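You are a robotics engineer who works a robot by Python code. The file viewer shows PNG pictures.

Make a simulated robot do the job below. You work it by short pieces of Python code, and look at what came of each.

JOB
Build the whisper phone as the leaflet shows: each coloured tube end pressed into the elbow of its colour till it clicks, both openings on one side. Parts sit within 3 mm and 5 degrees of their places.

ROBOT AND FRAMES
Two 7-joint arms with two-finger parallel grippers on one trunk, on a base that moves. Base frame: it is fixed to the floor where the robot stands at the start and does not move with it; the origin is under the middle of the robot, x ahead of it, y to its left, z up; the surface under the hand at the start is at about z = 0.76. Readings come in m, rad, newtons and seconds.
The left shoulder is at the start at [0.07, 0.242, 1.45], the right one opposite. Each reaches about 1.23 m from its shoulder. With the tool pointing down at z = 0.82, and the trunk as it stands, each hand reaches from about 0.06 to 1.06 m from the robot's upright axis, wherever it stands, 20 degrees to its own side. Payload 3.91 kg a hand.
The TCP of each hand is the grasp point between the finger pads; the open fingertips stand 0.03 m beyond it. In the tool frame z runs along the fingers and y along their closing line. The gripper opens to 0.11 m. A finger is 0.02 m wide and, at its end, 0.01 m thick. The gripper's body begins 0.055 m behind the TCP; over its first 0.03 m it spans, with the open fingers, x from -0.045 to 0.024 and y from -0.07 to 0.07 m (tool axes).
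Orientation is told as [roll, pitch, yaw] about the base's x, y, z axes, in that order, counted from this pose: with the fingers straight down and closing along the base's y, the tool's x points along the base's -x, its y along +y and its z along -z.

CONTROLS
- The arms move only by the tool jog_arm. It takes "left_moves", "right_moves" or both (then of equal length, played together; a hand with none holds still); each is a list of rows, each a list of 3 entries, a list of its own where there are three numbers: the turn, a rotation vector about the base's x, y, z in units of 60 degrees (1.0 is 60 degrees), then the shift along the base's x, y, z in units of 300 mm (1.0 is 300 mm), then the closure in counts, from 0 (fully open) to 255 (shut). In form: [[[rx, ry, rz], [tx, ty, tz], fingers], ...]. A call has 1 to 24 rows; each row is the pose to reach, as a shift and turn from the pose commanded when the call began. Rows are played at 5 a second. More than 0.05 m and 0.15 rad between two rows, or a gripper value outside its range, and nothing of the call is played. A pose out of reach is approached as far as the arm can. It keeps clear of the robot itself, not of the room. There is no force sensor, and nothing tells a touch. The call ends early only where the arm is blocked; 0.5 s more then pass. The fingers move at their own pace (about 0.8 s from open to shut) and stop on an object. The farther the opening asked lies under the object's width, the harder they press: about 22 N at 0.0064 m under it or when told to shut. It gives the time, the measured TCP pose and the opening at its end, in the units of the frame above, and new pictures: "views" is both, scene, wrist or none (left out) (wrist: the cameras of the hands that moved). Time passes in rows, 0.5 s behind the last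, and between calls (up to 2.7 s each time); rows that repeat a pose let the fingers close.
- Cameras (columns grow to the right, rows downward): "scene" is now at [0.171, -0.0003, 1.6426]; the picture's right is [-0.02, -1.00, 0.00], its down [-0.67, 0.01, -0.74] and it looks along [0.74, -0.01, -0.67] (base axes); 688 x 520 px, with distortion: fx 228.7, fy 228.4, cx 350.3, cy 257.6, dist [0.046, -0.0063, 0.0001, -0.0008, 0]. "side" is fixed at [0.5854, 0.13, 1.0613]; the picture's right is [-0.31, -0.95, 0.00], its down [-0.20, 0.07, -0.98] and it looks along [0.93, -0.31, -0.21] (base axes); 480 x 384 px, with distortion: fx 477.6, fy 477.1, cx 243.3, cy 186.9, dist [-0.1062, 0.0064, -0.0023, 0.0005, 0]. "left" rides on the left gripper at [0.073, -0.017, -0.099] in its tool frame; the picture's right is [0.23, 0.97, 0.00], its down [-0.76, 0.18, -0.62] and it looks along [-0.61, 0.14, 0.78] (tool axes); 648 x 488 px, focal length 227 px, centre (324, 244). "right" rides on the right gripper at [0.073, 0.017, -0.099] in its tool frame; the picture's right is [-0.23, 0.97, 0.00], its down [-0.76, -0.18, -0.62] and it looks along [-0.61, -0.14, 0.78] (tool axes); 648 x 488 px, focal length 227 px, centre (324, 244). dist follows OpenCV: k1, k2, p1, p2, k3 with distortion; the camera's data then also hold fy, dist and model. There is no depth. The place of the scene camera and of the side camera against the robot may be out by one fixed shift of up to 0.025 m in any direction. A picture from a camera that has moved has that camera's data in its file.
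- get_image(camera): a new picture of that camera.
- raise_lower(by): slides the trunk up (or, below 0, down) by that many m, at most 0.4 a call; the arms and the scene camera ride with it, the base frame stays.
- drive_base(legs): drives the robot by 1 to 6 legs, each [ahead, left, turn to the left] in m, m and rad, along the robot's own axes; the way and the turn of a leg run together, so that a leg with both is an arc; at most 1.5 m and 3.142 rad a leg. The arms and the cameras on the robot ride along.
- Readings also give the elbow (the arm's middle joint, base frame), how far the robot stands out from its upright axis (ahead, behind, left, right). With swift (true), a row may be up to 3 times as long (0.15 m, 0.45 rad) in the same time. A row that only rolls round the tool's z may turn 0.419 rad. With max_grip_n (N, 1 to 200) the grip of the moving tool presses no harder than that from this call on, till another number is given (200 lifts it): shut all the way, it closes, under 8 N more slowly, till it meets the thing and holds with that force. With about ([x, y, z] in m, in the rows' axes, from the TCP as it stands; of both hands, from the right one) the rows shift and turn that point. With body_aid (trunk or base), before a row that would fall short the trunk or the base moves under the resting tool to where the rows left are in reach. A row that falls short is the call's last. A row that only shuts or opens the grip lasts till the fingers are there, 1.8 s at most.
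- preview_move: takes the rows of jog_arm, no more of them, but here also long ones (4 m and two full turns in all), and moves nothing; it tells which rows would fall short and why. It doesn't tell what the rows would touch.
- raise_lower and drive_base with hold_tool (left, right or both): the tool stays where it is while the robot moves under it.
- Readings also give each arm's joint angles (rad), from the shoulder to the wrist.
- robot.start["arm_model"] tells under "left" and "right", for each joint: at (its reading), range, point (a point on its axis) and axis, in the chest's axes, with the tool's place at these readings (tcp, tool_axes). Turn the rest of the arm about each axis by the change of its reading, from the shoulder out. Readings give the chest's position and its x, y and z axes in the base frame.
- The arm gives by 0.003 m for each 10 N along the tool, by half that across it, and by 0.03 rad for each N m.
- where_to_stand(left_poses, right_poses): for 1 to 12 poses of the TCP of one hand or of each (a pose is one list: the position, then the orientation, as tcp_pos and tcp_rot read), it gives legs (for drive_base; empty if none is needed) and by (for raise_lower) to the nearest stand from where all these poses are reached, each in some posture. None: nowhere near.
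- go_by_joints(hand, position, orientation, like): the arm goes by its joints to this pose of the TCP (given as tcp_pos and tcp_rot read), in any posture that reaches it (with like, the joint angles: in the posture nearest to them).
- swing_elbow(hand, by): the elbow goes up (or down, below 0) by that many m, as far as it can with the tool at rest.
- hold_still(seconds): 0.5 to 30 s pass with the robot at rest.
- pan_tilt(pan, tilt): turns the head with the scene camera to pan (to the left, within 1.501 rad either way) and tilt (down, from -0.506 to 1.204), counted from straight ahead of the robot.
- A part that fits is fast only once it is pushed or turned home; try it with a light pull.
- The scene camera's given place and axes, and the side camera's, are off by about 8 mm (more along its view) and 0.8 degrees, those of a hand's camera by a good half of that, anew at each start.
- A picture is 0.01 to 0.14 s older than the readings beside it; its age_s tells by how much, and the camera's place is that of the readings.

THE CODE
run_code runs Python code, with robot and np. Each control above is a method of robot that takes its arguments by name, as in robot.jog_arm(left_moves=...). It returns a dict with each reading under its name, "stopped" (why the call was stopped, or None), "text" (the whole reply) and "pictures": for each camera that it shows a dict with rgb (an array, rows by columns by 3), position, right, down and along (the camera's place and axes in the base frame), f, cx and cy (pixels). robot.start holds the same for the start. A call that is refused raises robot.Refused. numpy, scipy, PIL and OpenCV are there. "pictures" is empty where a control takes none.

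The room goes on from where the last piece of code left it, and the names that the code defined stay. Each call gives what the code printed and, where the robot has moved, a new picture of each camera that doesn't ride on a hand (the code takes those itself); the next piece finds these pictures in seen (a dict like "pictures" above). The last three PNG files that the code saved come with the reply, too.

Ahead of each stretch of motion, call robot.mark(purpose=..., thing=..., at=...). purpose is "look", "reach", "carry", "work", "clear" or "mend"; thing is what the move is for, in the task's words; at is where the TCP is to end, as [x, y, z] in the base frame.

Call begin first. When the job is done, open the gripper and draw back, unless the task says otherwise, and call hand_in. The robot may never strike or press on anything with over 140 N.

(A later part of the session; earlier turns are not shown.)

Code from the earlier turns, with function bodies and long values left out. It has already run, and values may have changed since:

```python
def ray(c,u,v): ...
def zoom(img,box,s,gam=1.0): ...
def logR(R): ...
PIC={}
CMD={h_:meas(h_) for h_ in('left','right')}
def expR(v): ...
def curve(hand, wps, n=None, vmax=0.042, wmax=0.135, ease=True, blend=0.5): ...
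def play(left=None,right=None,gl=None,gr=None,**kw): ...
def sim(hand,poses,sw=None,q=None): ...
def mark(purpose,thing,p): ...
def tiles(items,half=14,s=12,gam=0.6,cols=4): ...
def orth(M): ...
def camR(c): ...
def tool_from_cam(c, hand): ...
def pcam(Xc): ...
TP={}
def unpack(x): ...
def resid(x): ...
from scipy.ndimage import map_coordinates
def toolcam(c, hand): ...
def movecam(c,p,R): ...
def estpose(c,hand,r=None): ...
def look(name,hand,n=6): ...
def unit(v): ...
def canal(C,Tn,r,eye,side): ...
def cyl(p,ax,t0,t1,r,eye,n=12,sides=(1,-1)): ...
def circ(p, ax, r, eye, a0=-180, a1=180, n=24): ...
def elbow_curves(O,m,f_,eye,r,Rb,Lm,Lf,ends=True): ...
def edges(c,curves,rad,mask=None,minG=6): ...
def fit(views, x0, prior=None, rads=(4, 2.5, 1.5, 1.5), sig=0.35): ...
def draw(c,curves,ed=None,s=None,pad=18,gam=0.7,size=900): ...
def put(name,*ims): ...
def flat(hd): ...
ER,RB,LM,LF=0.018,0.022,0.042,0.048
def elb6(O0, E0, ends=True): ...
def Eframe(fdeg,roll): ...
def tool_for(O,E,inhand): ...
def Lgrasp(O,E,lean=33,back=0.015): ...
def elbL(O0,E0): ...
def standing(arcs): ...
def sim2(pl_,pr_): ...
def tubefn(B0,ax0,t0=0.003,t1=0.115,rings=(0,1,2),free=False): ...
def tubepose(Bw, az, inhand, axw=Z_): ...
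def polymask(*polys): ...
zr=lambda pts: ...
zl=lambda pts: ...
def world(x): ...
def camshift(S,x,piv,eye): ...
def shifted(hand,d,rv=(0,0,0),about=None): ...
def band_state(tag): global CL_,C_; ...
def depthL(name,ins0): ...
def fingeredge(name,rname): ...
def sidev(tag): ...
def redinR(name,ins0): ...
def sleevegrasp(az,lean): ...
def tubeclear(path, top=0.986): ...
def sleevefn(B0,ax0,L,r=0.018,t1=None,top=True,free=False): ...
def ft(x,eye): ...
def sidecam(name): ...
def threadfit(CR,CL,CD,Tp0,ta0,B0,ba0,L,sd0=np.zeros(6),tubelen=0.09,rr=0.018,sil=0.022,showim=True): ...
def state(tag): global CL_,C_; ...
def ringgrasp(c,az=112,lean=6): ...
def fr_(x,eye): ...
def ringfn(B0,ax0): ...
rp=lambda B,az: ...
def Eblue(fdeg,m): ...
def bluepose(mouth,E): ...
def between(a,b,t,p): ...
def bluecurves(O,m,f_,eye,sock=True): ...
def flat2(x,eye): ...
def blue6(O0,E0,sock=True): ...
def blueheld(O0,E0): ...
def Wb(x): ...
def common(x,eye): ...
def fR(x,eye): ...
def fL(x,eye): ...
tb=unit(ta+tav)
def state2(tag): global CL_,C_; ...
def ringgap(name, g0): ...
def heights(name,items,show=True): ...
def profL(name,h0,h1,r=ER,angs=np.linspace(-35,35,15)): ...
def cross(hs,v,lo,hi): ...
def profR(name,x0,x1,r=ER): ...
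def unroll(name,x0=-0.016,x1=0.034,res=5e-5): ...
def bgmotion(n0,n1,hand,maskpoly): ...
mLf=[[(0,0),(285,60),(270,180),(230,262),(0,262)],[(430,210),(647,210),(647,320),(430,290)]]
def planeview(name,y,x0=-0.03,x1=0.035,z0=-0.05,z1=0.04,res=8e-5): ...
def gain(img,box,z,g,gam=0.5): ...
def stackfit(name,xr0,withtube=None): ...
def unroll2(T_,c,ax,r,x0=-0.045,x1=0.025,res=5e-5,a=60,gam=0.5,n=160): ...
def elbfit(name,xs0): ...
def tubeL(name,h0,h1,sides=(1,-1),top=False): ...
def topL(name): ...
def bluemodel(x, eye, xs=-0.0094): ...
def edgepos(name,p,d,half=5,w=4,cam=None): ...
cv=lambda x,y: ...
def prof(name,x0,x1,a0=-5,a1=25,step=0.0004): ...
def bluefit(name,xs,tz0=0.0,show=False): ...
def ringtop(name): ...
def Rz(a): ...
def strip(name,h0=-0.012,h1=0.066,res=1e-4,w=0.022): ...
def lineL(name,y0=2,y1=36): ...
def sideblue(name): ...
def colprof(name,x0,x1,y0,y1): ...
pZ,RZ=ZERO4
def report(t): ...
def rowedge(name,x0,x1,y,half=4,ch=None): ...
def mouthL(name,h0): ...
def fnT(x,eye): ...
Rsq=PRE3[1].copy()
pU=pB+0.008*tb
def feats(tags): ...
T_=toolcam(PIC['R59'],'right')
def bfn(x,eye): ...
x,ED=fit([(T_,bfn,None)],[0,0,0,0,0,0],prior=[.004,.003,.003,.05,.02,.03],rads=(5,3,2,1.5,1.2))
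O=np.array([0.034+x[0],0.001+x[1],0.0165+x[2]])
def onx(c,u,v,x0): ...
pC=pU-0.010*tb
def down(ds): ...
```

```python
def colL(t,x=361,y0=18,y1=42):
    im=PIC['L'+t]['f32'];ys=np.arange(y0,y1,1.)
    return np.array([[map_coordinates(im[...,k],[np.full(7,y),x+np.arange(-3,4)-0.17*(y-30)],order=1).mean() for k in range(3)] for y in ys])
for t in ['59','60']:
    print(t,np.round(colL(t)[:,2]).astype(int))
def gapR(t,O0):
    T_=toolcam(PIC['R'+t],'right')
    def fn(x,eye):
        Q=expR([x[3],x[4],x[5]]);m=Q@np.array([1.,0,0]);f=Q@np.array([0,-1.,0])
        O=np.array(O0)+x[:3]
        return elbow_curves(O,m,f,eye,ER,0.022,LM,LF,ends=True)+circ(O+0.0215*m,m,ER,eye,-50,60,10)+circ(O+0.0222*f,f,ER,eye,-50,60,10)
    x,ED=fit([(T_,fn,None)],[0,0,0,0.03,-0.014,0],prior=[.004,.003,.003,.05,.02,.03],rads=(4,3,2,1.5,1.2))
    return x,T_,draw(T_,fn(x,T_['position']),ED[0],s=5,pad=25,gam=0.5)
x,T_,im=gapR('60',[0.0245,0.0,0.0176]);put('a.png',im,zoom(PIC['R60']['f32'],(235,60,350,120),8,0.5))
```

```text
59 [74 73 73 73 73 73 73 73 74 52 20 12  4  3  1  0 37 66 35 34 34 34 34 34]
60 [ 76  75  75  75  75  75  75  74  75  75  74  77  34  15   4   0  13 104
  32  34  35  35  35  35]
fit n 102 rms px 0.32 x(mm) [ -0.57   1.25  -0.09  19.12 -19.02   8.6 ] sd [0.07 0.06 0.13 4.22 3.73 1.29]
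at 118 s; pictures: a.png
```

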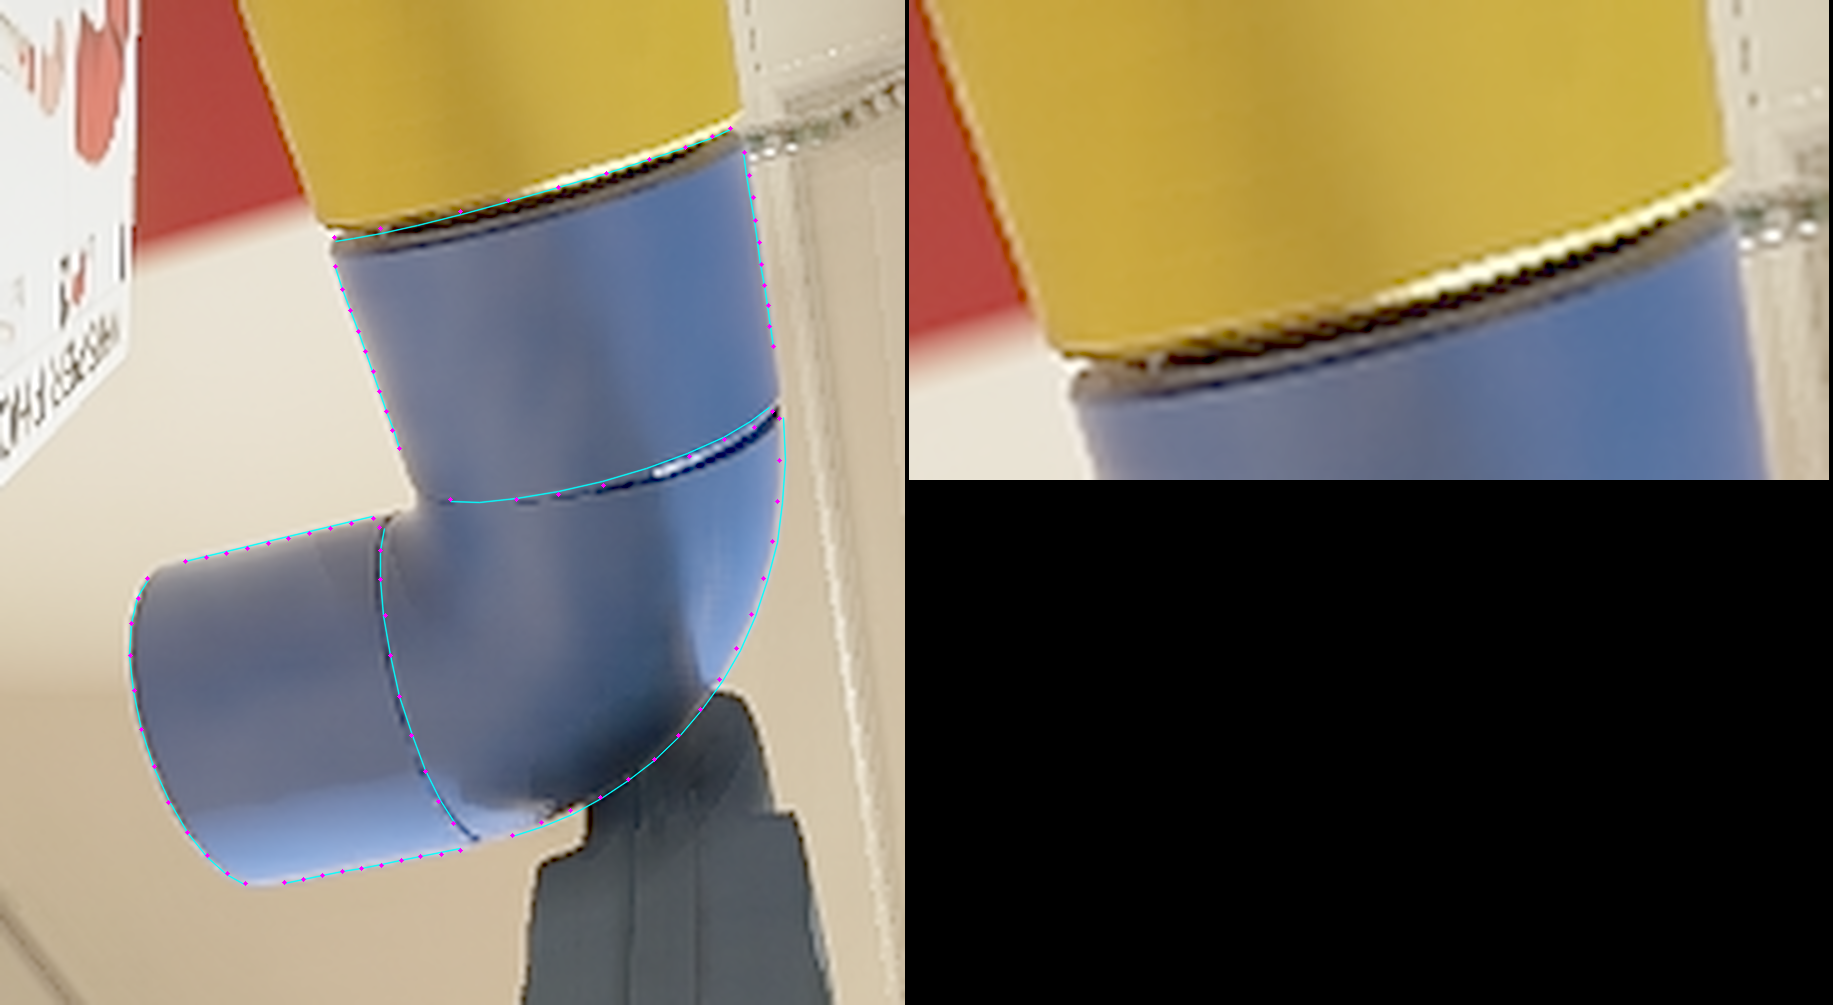

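```python
mark('work','blue elbow: press both joints home till they click',pC-0.0205*tb)
r=play(right=down([17.5,20.5]))
state2('61')
bgmotion('L31','L61','left',mLf);feats(['31','59','60','61'])
for t in ['59','60','61']: print(t,np.round(colL(t)[:,2]).astype(int))
put('a.png',zoom(PIC['R60']['f32'],(235,60,350,120),8,0.5),zoom(PIC['R61']['f32'],(235,60,350,120),8,0.5))
```

```text
t 118.6 stopped: None stand [ 0.782  0.313 -0.598  1.45 ]
  left [ 1.1117 -0.0411  0.8544] err [-0.9  2.1 -5.8] [0.66 0.14 0.07] w 0.0358 q [ 0.126  0.396 -1.194  1.571 -2.529 -0.929 -0.391] sw 34 clr 0.023 table
  right [ 1.0974 -0.0614  1.0232] err [0.2 0.2 8.5] [-0.21 -1.28 -0.02] w 0.0 q [-0.372  0.731 -0.433  2.276 -0.543  0.056  0.949] sw 52 clr 0.147 leaf
["right joints allow a turn about the tool's z of: [4.014, -4.712]"]
L31 L61 300 dp [-0.57  2.74 -5.95] drot [ 0.66  0.23 -0.03] med 0.04
    red bottom  red mouth       seam sleeve top   ring top   sleeve L   sleeve R     ring L     blue L     blue R
  31      0.44       0.02      -1.38      -2.29      -1.14      -1.01      -1.43      -1.25      -0.81       0.96
  59      0.46       0.49      -1.36      -2.35      -1.15       0.03      -0.15       0.15       0.25       1.22
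  60      0.45       0.19      -1.41      -2.34      -0.63      -0.17      -0.44      -0.34      -0.69       0.24
  61      2.28       2.22       0.28       0.46       2.30      -0.93      -1.47      -1.45      -1.50      -1.11
59 [74 73 73 73 73 73 73 73 74 52 20 12  4  3  1  0 37 66 35 34 34 34 34 34]
60 [ 76  75  75  75  75  75  75  74  75  75  74  77  34  15   4   0  13 104
  32  34  35  35  35  35]
61 [83 83 83 83 83 83 84 83 83 83 83 82 82 83 82 59 16  9  1  0 66 59 41 40]
at 119 s; pictures: scene, side, o.png, a.png
```

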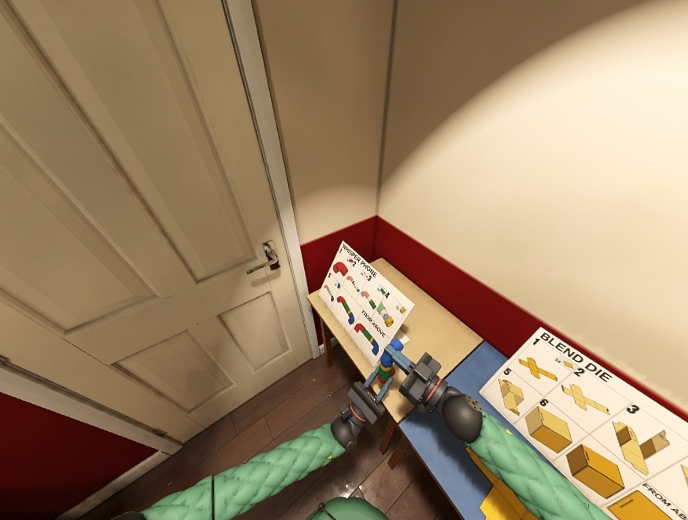

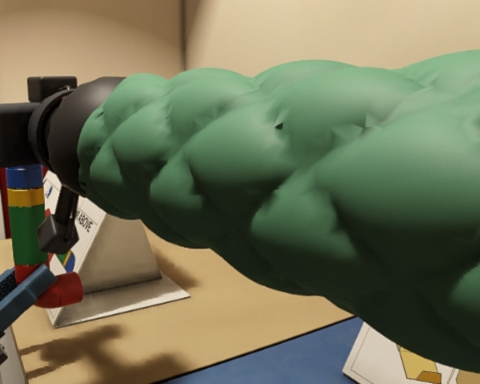

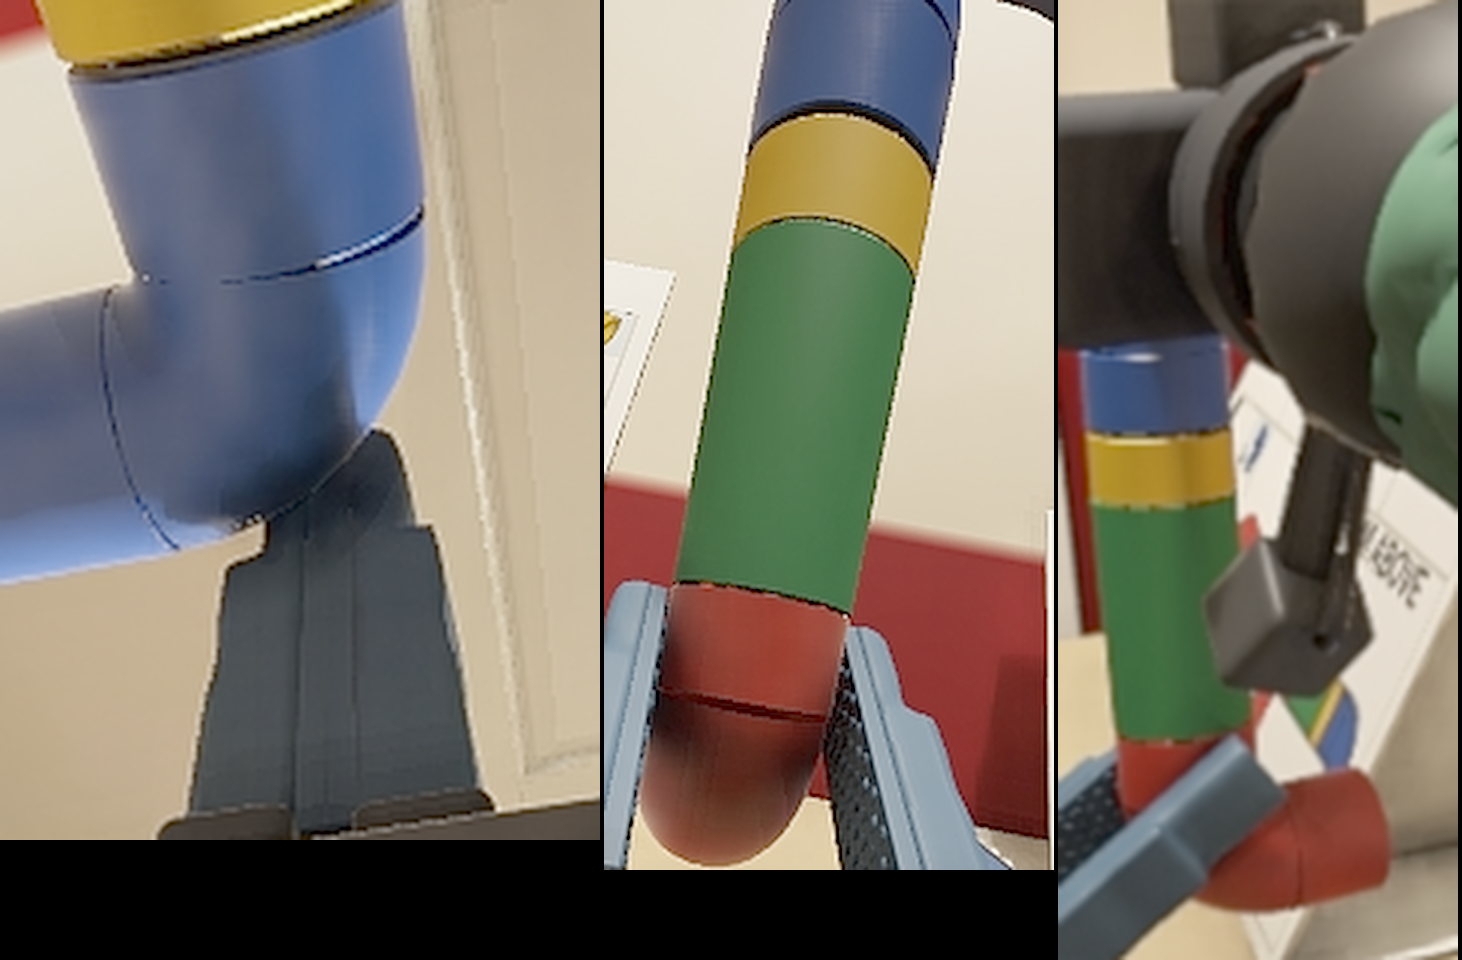

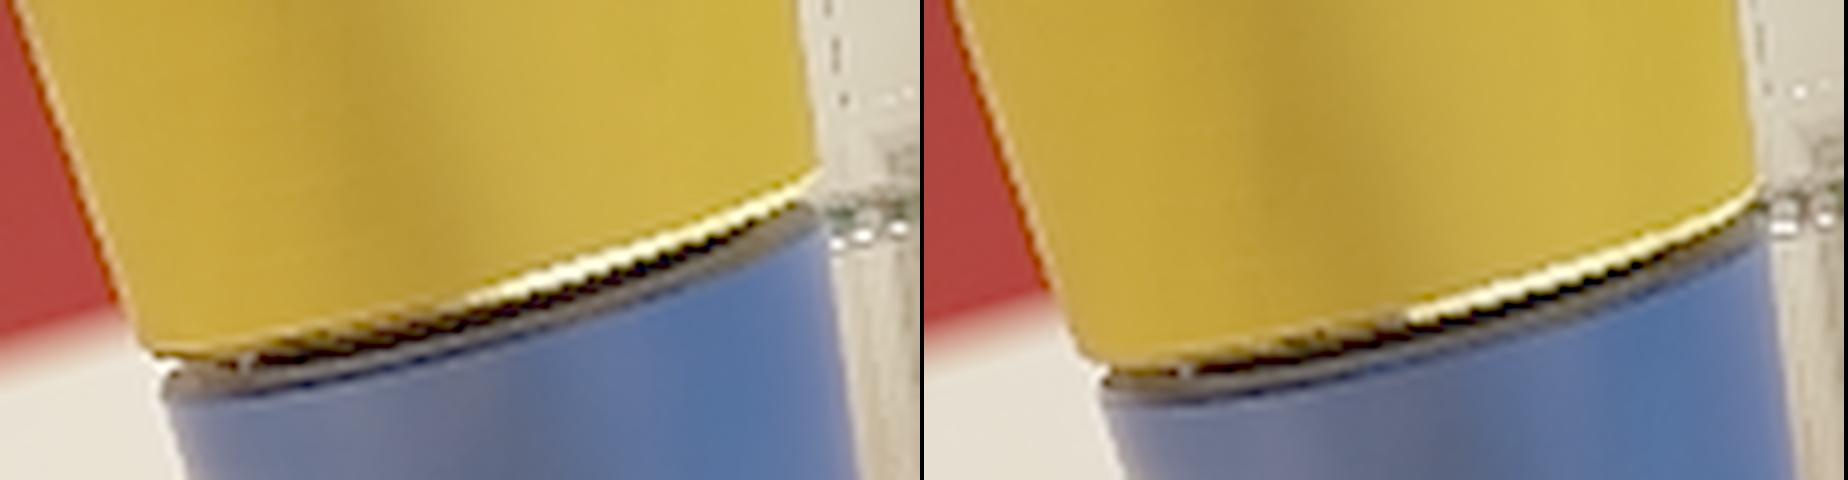

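```python
mark('reach','blue elbow, for a light pull',pZ)
r=play(right=down([15,7,-1,-5]),gr=[255,255,255,0])
state2('62')
bgmotion('L31','L62','left',mLf);feats(['31','59','60','61','62'])
for t in ['59','60','61','62']: print(t,np.round(colL(t)[:,2]).astype(int))
put('a.png',zoom(PIC['R62']['f32'],(200,0,400,240),5,0.5))
```

```text
t 120.3 stopped: None stand [ 0.782  0.312 -0.598  1.45 ]
  left [ 1.1122 -0.0448  0.8608] err [-0.4 -1.6  0.6] [0.27 0.   0.09] w 0.0351 q [ 0.129  0.394 -1.194  1.576 -2.532 -0.93  -0.393] sw 34 clr 0.025 table
  right [ 1.0972 -0.0591  1.0389] err [ 0.1  2.4 -1.3] [ 0.3  -0.1  -0.12] w 0.1098 q [-0.349  0.773 -0.461  2.316 -0.518 -0.009  0.965] sw 54 clr 0.153 leaf
["right joints allow a turn about the tool's z of: [5.411, -5.061]"]
L31 L62 300 dp [ 0.07 -0.06 -0.1 ] drot [ 0.01 -0.01 -0.01] med 0.03
    red bottom  red mouth       seam sleeve top   ring top   sleeve L   sleeve R     ring L     blue L     blue R
  31      0.44       0.02      -1.38      -2.29      -1.14      -1.01      -1.43      -1.25      -0.81       0.96
  59      0.46       0.49      -1.36      -2.35      -1.15       0.03      -0.15       0.15       0.25       1.22
  60      0.45       0.19      -1.41      -2.34      -0.63      -0.17      -0.44      -0.34      -0.69       0.24
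  61      2.28       2.22       0.28       0.46       2.30      -0.93      -1.47      -1.45      -1.50      -1.11
  62      2.26       1.69       1.07       1.48      -0.51      -0.74      -1.39      -1.28      -0.87      -0.19
59 [74 73 73 73 73 73 73 73 74 52 20 12  4  3  1  0 37 66 35 34 34 34 34 34]
60 [ 76  75  75  75  75  75  75  74  75  75  74  77  34  15   4   0  13 104
  32  34  35  35  35  35]
61 [83 83 83 83 83 83 84 83 83 83 83 82 82 83 82 59 16  9  1  0 66 59 41 40]
62 [77 77 77 77 77 77 77 77 77 77 76 76 77 76 75 77 70 20 14  1  0 44 73 36]
at 120 s; pictures: scene, side, o.png, a.png
```

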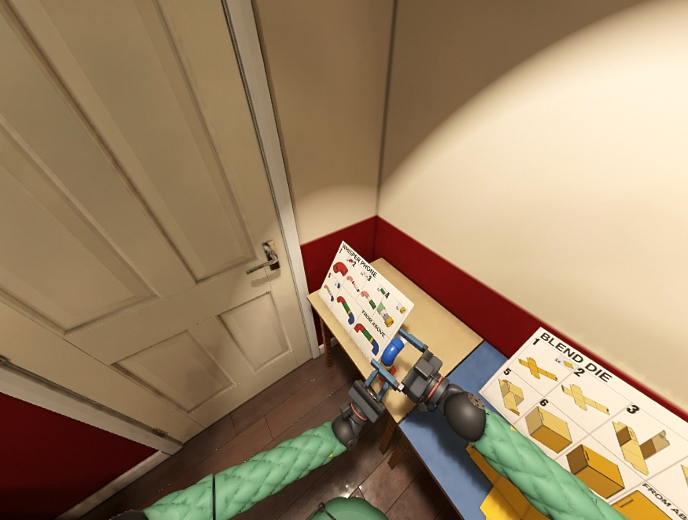

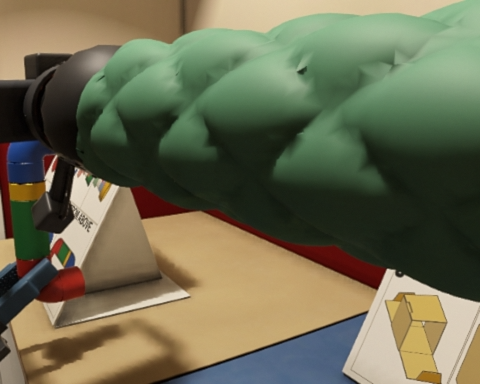

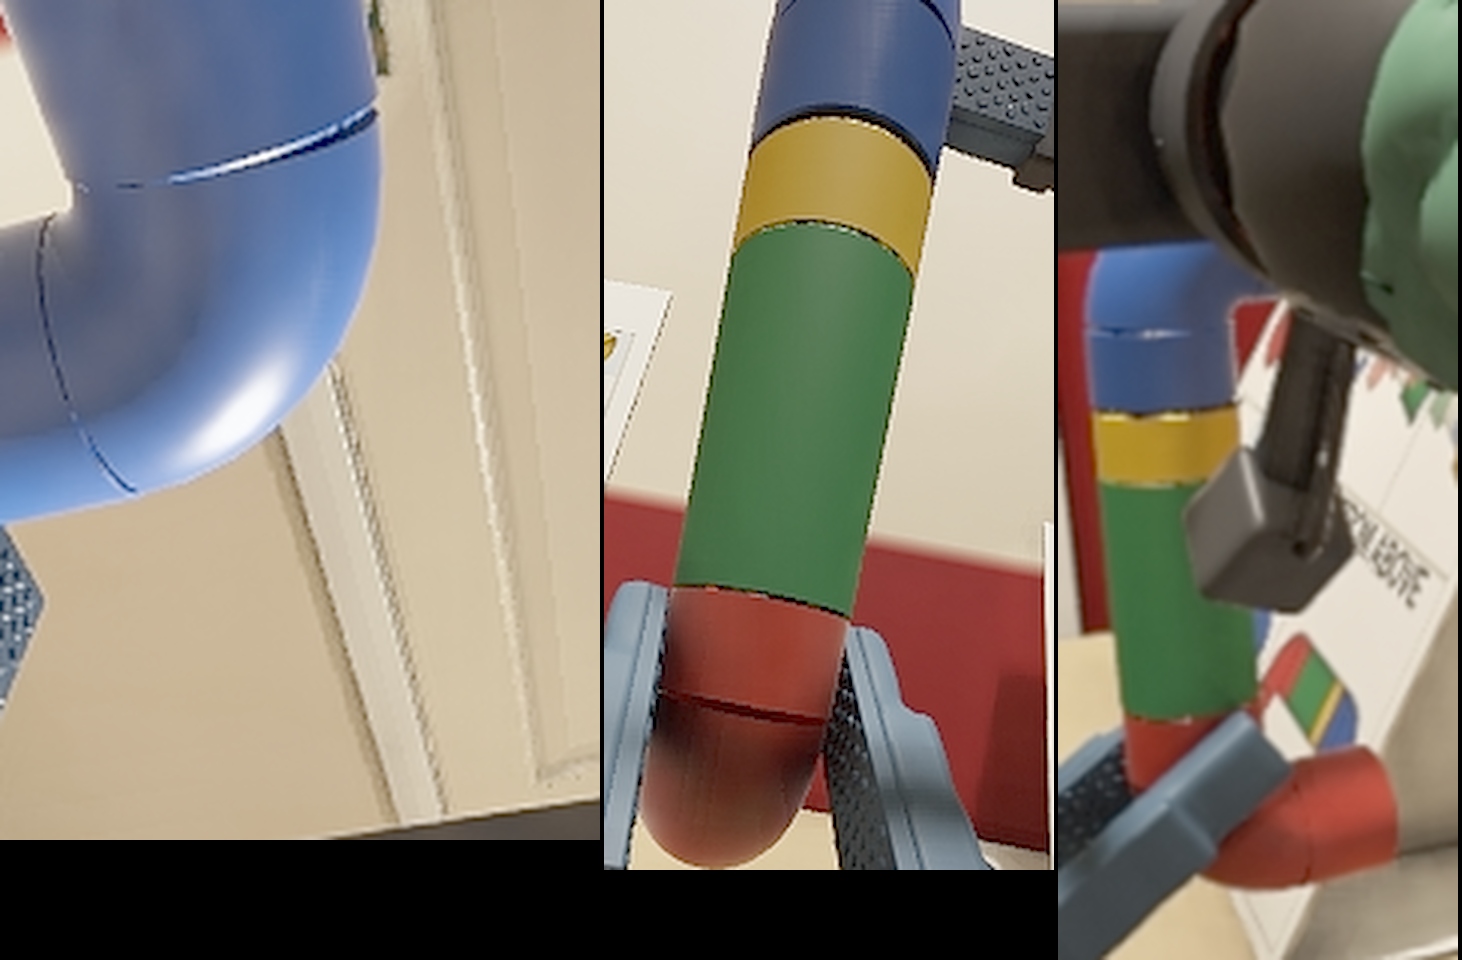

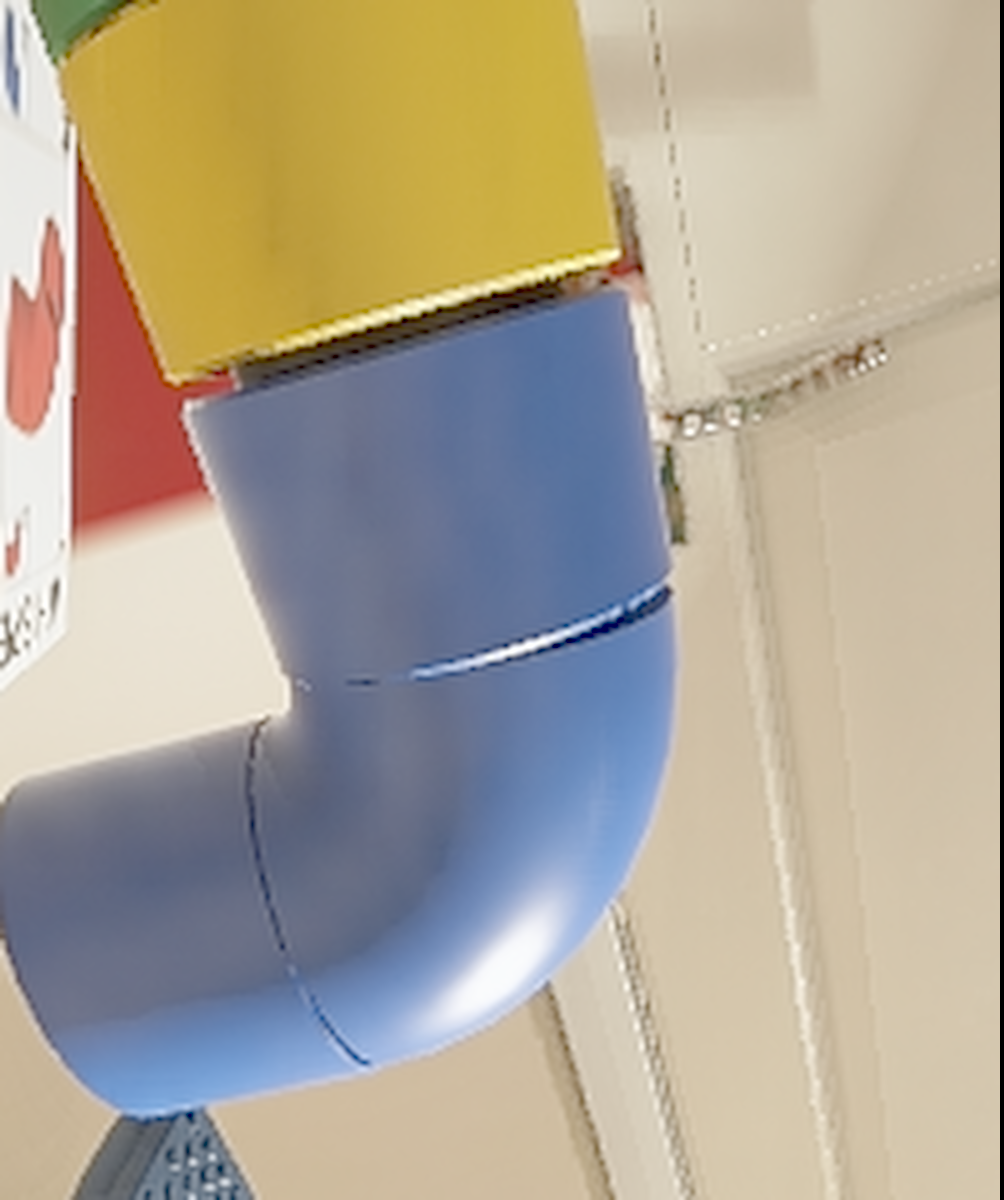

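```python
ims=[zoom(PIC['D'+t]['f32'],(0,130,100,320),5,0.6) for t in ['59','60','61','62']]
put('a.png',*ims)
ims=[zoom(PIC['L'+t]['f32'],(280,170,390,300),4,0.55) for t in ['31','59','61','62']]
put('b.png',*ims)
```

```text
at 120 s; pictures: b.png
```

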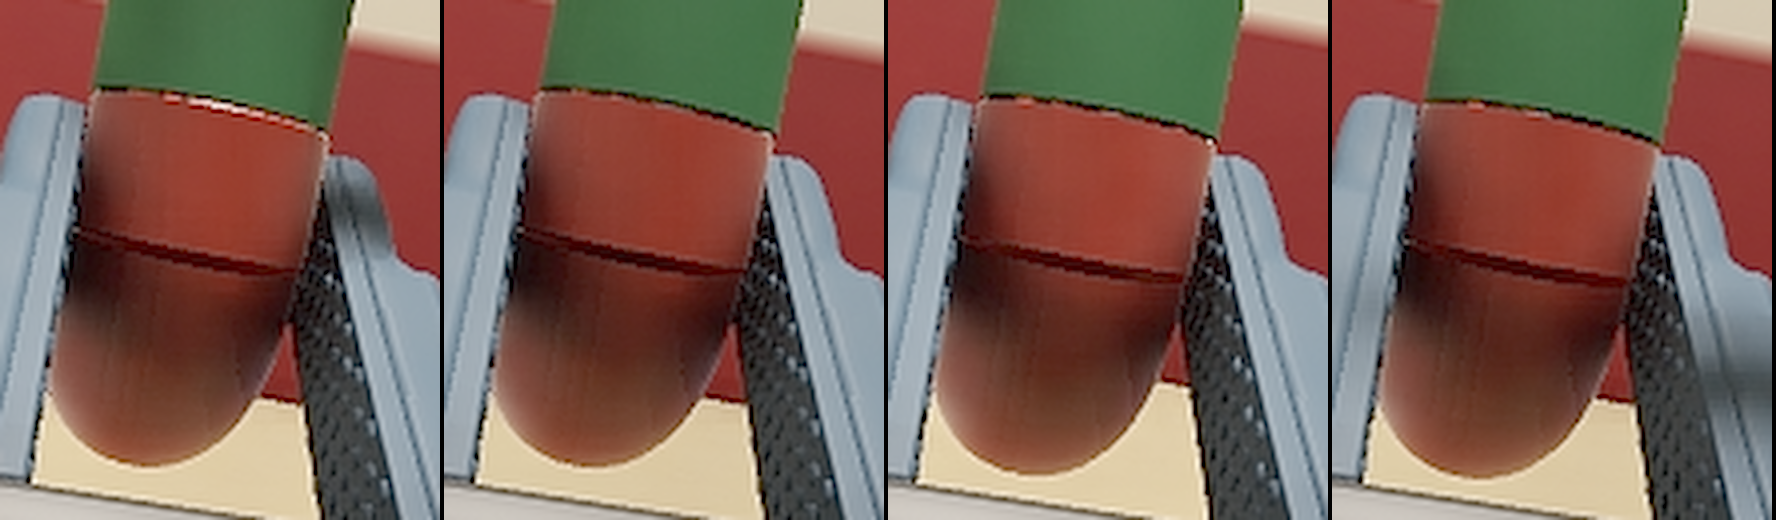

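View a.png

```text
The path a.png is not an absolute path, it should start with `/`. Maybe you meant /a.png?
```

```python
ims=[zoom(PIC['D'+t]['f32'],(0,130,100,320),5,0.6) for t in ['59','60','61','62']]
put('c.png',*ims)
```

```text
at 120 s; pictures: none, as the robot has not moved
```

```python
ims=[zoom(PIC['D'+t]['f32'],(0,130,95,320),5,0.6) for t in ['59','60','61','62']]
put('c.png',*ims)
```

```text
at 120 s; pictures: c.png
```

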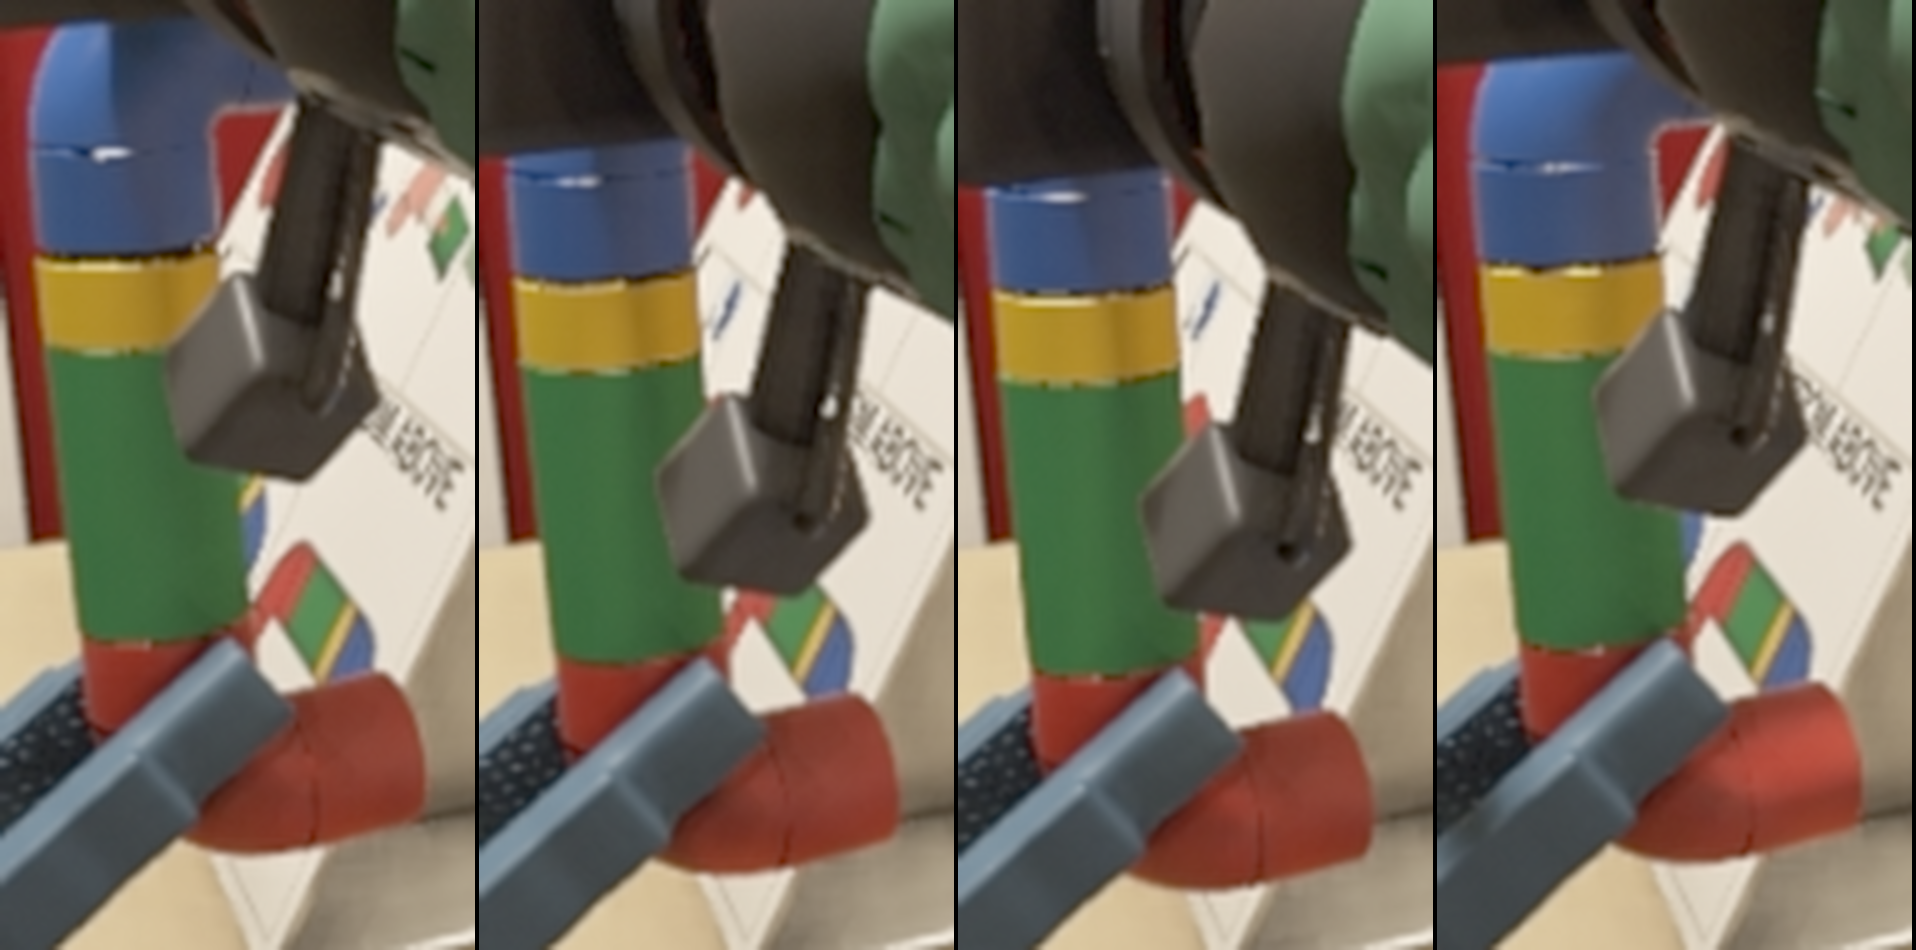

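```python
def sidefeat(t,dy,dx=0):
    n='D'+t;o={}
    for k,(U,V) in dict(blue=(36,200),ring=(42,305),slTop=(52,390),slMid=(66,500),slBot=(78,610),red=(85,680)).items():
        u,v=(U+.5)/5-.5+dx,130+(V+.5)/5-.5+dy
        o[k]=u+edgepos(n,(u,v),(1,-0.09),3,2)
    for k,(U,V) in dict(legB1=(260,853),legB2=(370,838),legT=(335,682)).items():
        u,v=(U+.5)/5-.5+dx,130+(V+.5)/5-.5+dy
        o[k]=v+edgepos(n,(u,v),(0.12,1),3,3)
    u,v=(424+.5)/5-.5+dx,130+(780+.5)/5-.5+dy;o['end']=u+edgepos(n,(u,v),(1,0),3,2)
    return o
b=sidefeat('59',0);print(list(b))
for t,dy,dx in [('31',0,0),('59',0,0),('60',4,-0.7),('61',7,-1),('62',1.5,0.5)]:
    o=sidefeat(t,dy,dx);print(t,np.round([o[k]-b[k] for k in b],2))
```

```text
['blue', 'ring', 'slTop', 'slMid', 'slBot', 'red', 'legB1', 'legB2', 'legT', 'end']
31 [-1.15 -0.18  0.86  0.62  0.19 -0.   -0.22 -0.25  1.9   0.02]
59 [0. 0. 0. 0. 0. 0. 0. 0. 0. 0.]
60 [-0.46 -0.14 -0.78 -0.63 -0.8   0.82  3.95  3.94  3.89 -1.  ]
61 [-0.46 -0.1  -0.93 -0.13 -1.35 -0.08  7.31  7.26  6.84 -2.02]
62 [ 0.73  1.43  1.    0.72  0.28  1.77  1.72  1.38  1.79 -0.02]
at 120 s; pictures: none, as the robot has not moved
```

```python
def stackR(t,O0,rads=(4,3,2,1.5,1.2)):
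    T_=toolcam(PIC['R'+t],'right')
    def fn(x,eye):
        Q=expR([x[3],x[4],x[5]]);m=Q@np.array([1.,0,0]);f=Q@np.array([0,-1.,0])
        O=np.array(O0)+x[:3]
        S=elbow_curves(O,m,f,eye,ER,0.022,LM,LF,ends=False)+circ(O+(LM-0.0004)*m,m,ER,eye,-60,60,12)+circ(O+0.0215*m,m,ER,eye,-50,60,10)+circ(O+0.0222*f,f,ER,eye,-50,60,10)+circ(O+LF*f,f,ER,eye,-65,65,12)
        S+=cyl(O+[0,x[6],x[7]],m,0.046,0.058,ER,eye,8)
        return S
    x,ED=fit([(T_,fn,None)],[0,0,0,0.02,-0.014,0,0,0],prior=[.004,.003,.003,.05,.02,.03,.0005,.0005],rads=rads)
    return x,T_,draw(T_,fn(x,T_['position']),ED[0],s=4,pad=25,gam=0.5)
x62,T_,im=stackR('62',[0.0315,-0.002,0.0176]);put('a.png',im)
p_,R_=TP['R62'];O=np.array([0.0315,-0.002,0.0176])+x62[:3];m=expR(x62[3:6])@[1,0,0]
print('O room',p_+R_@O,'axis up',-R_@m,'seam',p_+R_@(O+0.022*m),'mouth',p_+R_@(O+0.042*m))
x59,T_,im=stackR('59',[0.036,0,0.0176])
p_,R_=TP['R59'];O=np.array([0.036,0,0.0176])+x59[:3];m=expR(x59[3:6])@[1,0,0]
print('O room',p_+R_@O,'axis up',-R_@m,'seam',p_+R_@(O+0.022*m),'mouth',p_+R_@(O+0.042*m))
print('tb',tb, 'square -x',-Rsq[:,0],' old grip -x',-RZ[:,0])
for t in ['58','59','60','61','62']: print(t,np.round(TP['R'+t][0],4))
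```

```text
fit n 121 rms px 0.35 x(mm) [ 2.06  0.16  0.3  28.34  2.4  10.95  0.18 -1.49] sd [0.06 0.06 0.13 4.33 3.87 1.28 0.08 0.29]
O room [ 1.11566181 -0.05757196  1.00569973] axis up [-0.00640977 -0.01025782  0.99992684] seam [ 1.11580282 -0.05734629  0.98370134] mouth [ 1.11593102 -0.05714113  0.9637028 ]
fit n 119 rms px 0.35 x(mm) [ 0.52  0.64 -1.12 16.22 -7.03 -2.05  0.71 -0.83] sd [0.05 0.05 0.12 4.01 3.45 1.12 0.07 0.28]
O room [ 1.11321855 -0.05789344  1.00919874] axis up [-0.01850048  0.0040007   0.99982085] seam [ 1.11362556 -0.05798146  0.98720268] mouth [ 1.11399557 -0.05806147  0.96720626]
tb [-0.00619542  0.00348083  0.99997475] square -x [-0.00903686  0.00564632  0.99994323]  old grip -x [-8.31692693e-04 -3.85900808e-02  9.99254779e-01]
58 [ 1.0968 -0.0598  0.9808]
59 [ 1.0967 -0.0614  1.0455]
60 [ 1.0965 -0.0602  1.0263]
61 [ 1.0968 -0.0612  1.0233]
62 [ 1.0974 -0.059   1.0391]
at 120 s; pictures: a.png
```

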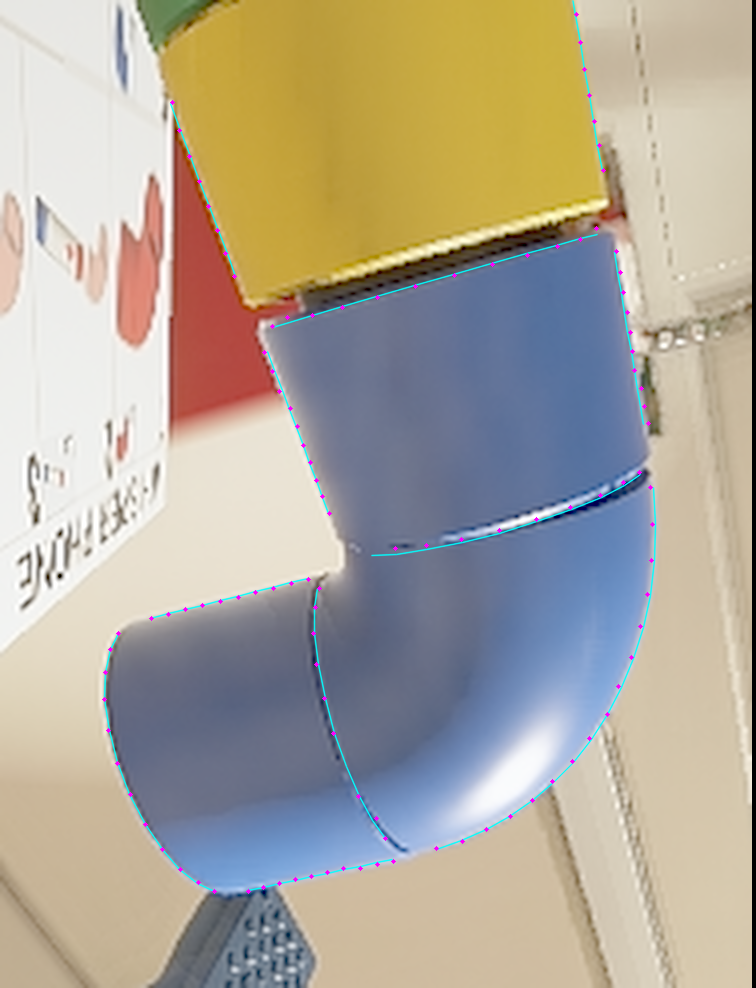

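```python
tb2=unit(np.array([-0.006,-0.014,1.]))
zz=Rsq[:,2]-tb2*(Rsq[:,2]@tb2);zz=unit(zz);R6_=np.c_[-tb2,np.cross(zz,-tb2),zz]
print(np.linalg.det(R6_),np.degrees(logR(R6_@Rsq.T)))
p6=np.array([1.0976,-0.0618,0.9752])
path=curve('right',[(p6,R6_)],vmax=0.03)
sim('right',path);print(len(path))
mark('reach','blue elbow, for a light pull',p6)
r=play(right=path,gr=0)
state2('63')
x58,im58=bluefit('R58',-0.0082);x63,im63=bluefit('R63',-0.009)
put('a.png',im58,im63);put('b.png',unroll('R63'))
bgmotion('L31','L63','left',mLf);feats(['62','63'])
```

```text
0.9999999999999999 [1.12555205 0.17401155 0.00885125]
sim 4 rows; clr 0.102 table margin 0.23 arm-arm 0.078 sw 50 [-0.38  0.68 -0.45  2.18 -0.54  0.11  0.94]
4
t 121.5 stopped: None stand [ 0.782  0.313 -0.597  1.45 ]
  left [ 1.1122 -0.0446  0.8608] err [-0.5 -1.4  0.6] [ 0.05 -0.07  0.16] w 0.0351 q [ 0.129  0.394 -1.194  1.574 -2.532 -0.93  -0.393] sw 34 clr 0.024 table
  right [ 1.0958 -0.0635  0.9752] err [-1.8 -1.7  0. ] [-0.16 -0.11 -0.2 ] w 0.1098 q [-0.394  0.679 -0.426  2.19  -0.56   0.124  0.946] sw 50 clr 0.106 table
["right joints allow a turn about the tool's z of: [3.84, -4.712]"]
fit n 71 rms px 0.32 x(mm) [ 3.63  0.66 -3.17 44.67 19.75 -2.26] sd [0.28 0.09 0.27 9.02 5.53 4.13]
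fit n 71 rms px 0.25 x(mm) [-0.09  0.6   2.82 46.11  8.31 14.33] sd [0.27 0.08 0.28 8.3  5.43 4.23]
L31 L63 299 dp [ 0.01  0.15 -0.06] drot [ 0.01 -0.01  0.  ] med 0.02
    red bottom  red mouth       seam sleeve top   ring top   sleeve L   sleeve R     ring L     blue L     blue R
  62      2.26       1.69       1.07       1.48      -0.51      -0.74      -1.39      -1.28      -0.87      -0.19
  63      2.25       1.69       1.07       1.49      -0.51      -0.74      -1.60      -1.28      -0.87      -0.65
at 122 s; pictures: scene, side, o.png, a.png, b.png
```

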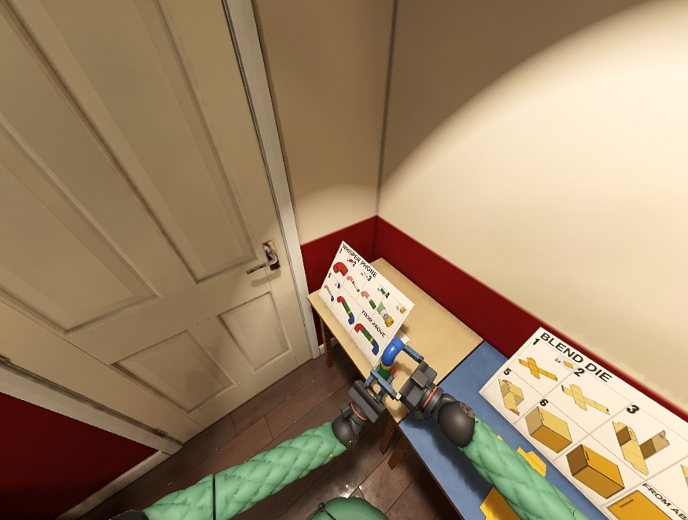

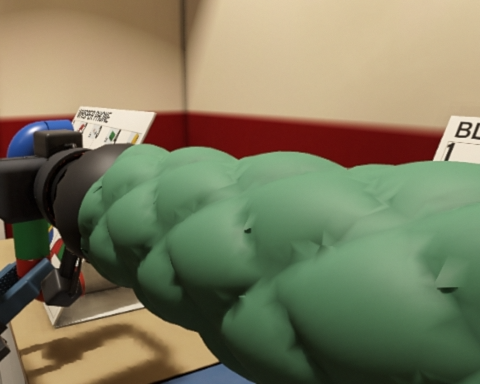

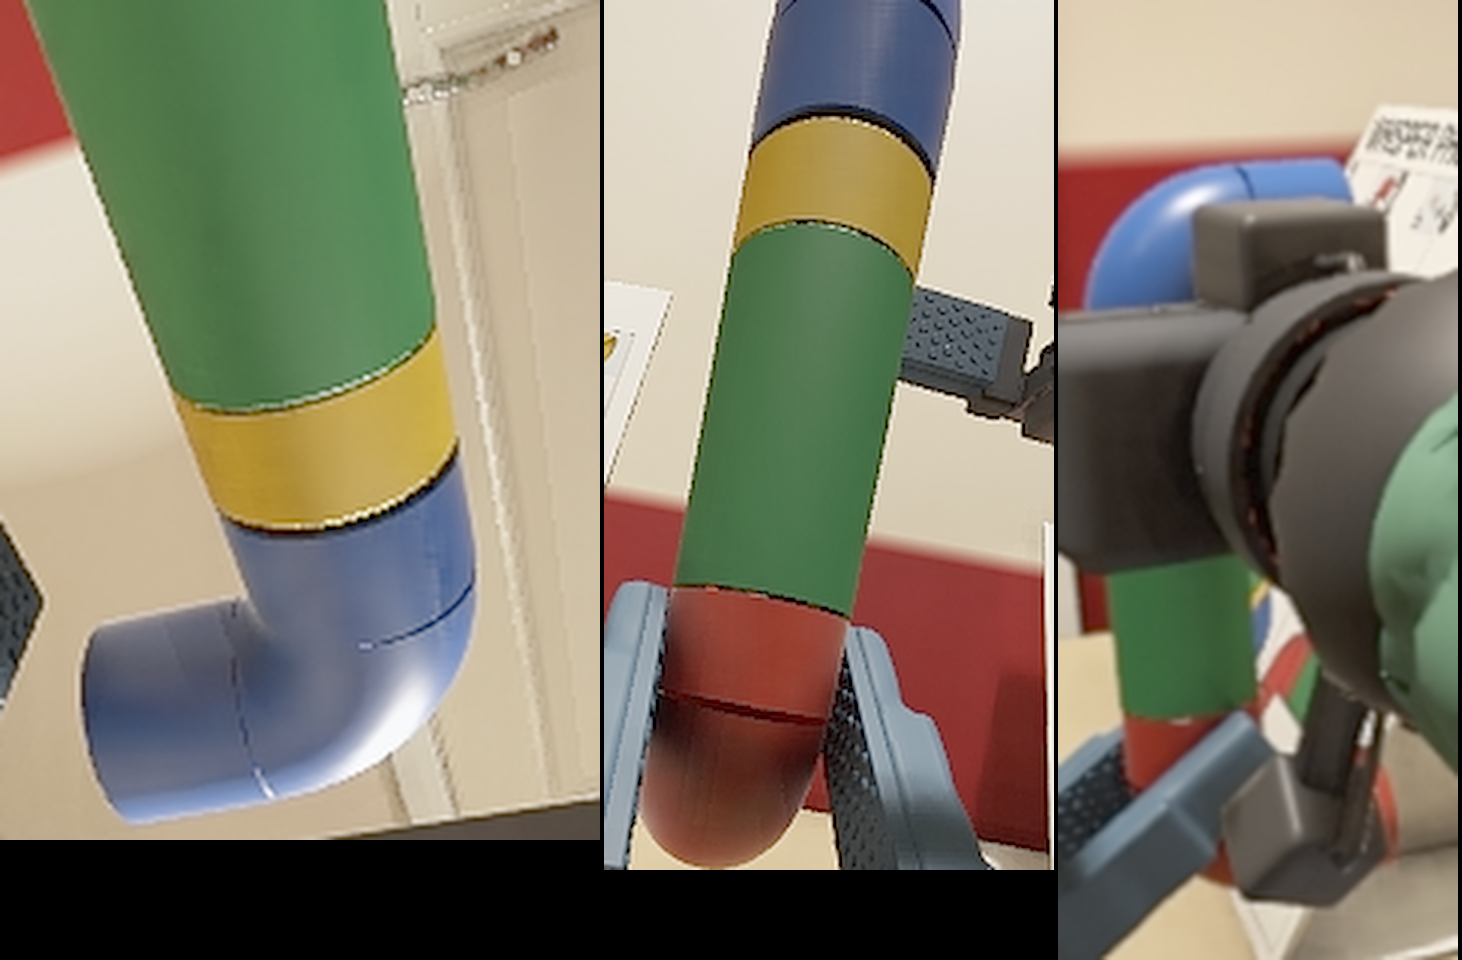

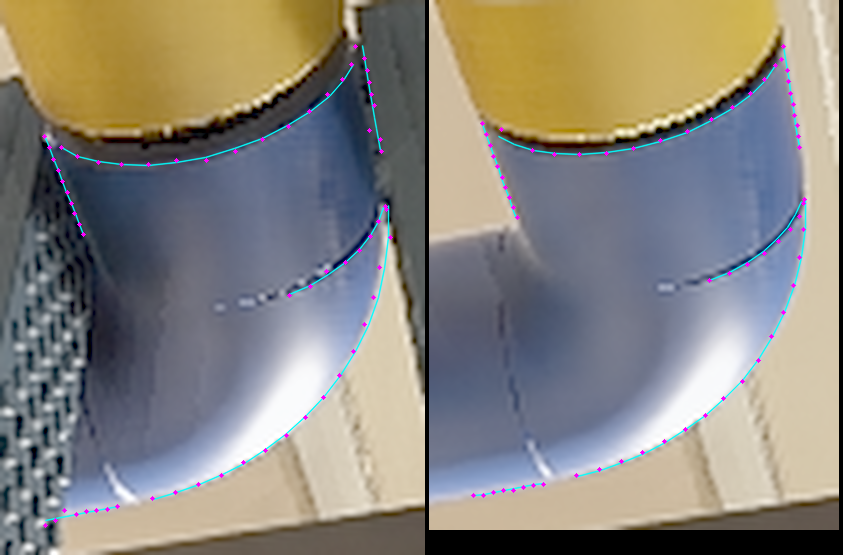

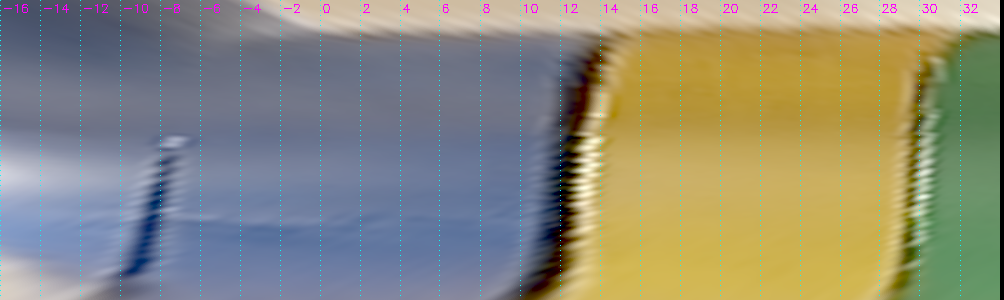

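```python
T_=toolcam(PIC['R63'],'right')
def fn(x,eye):
    ax=unit(np.array([1.,x[3],x[4]]));c=np.array([0,x[1],0.0185+x[2]])
    return cyl(c,ax,-0.004,0.009,ER,eye,8)+cyl(c,ax,0.015,0.027,ER,eye,8)+cyl(c,ax,0.032,0.080,ER,eye,24)+circ(c+(0.0295+x[0])*ax,ax,ER,eye,-60,60,16)
x,ED=fit([(T_,fn,None)],[0,0,0,0,0],prior=[.004,.003,.003,.02,.02],rads=(3,2,1.5))
put('a.png',draw(T_,fn(x,T_['position']),ED[0],s=3,pad=15,gam=0.6))
# open fingers' symmetry in this picture
put('b.png',zoom(PIC['R63']['f32'],(120,130,560,330),4,0.5))
```

```text
fit n 100 rms px 0.24 x(mm) [  0.15   0.79   0.98   4.96 -30.88] sd [0.1  0.05 0.25 1.02 4.77]
at 122 s; pictures: a.png, b.png
```

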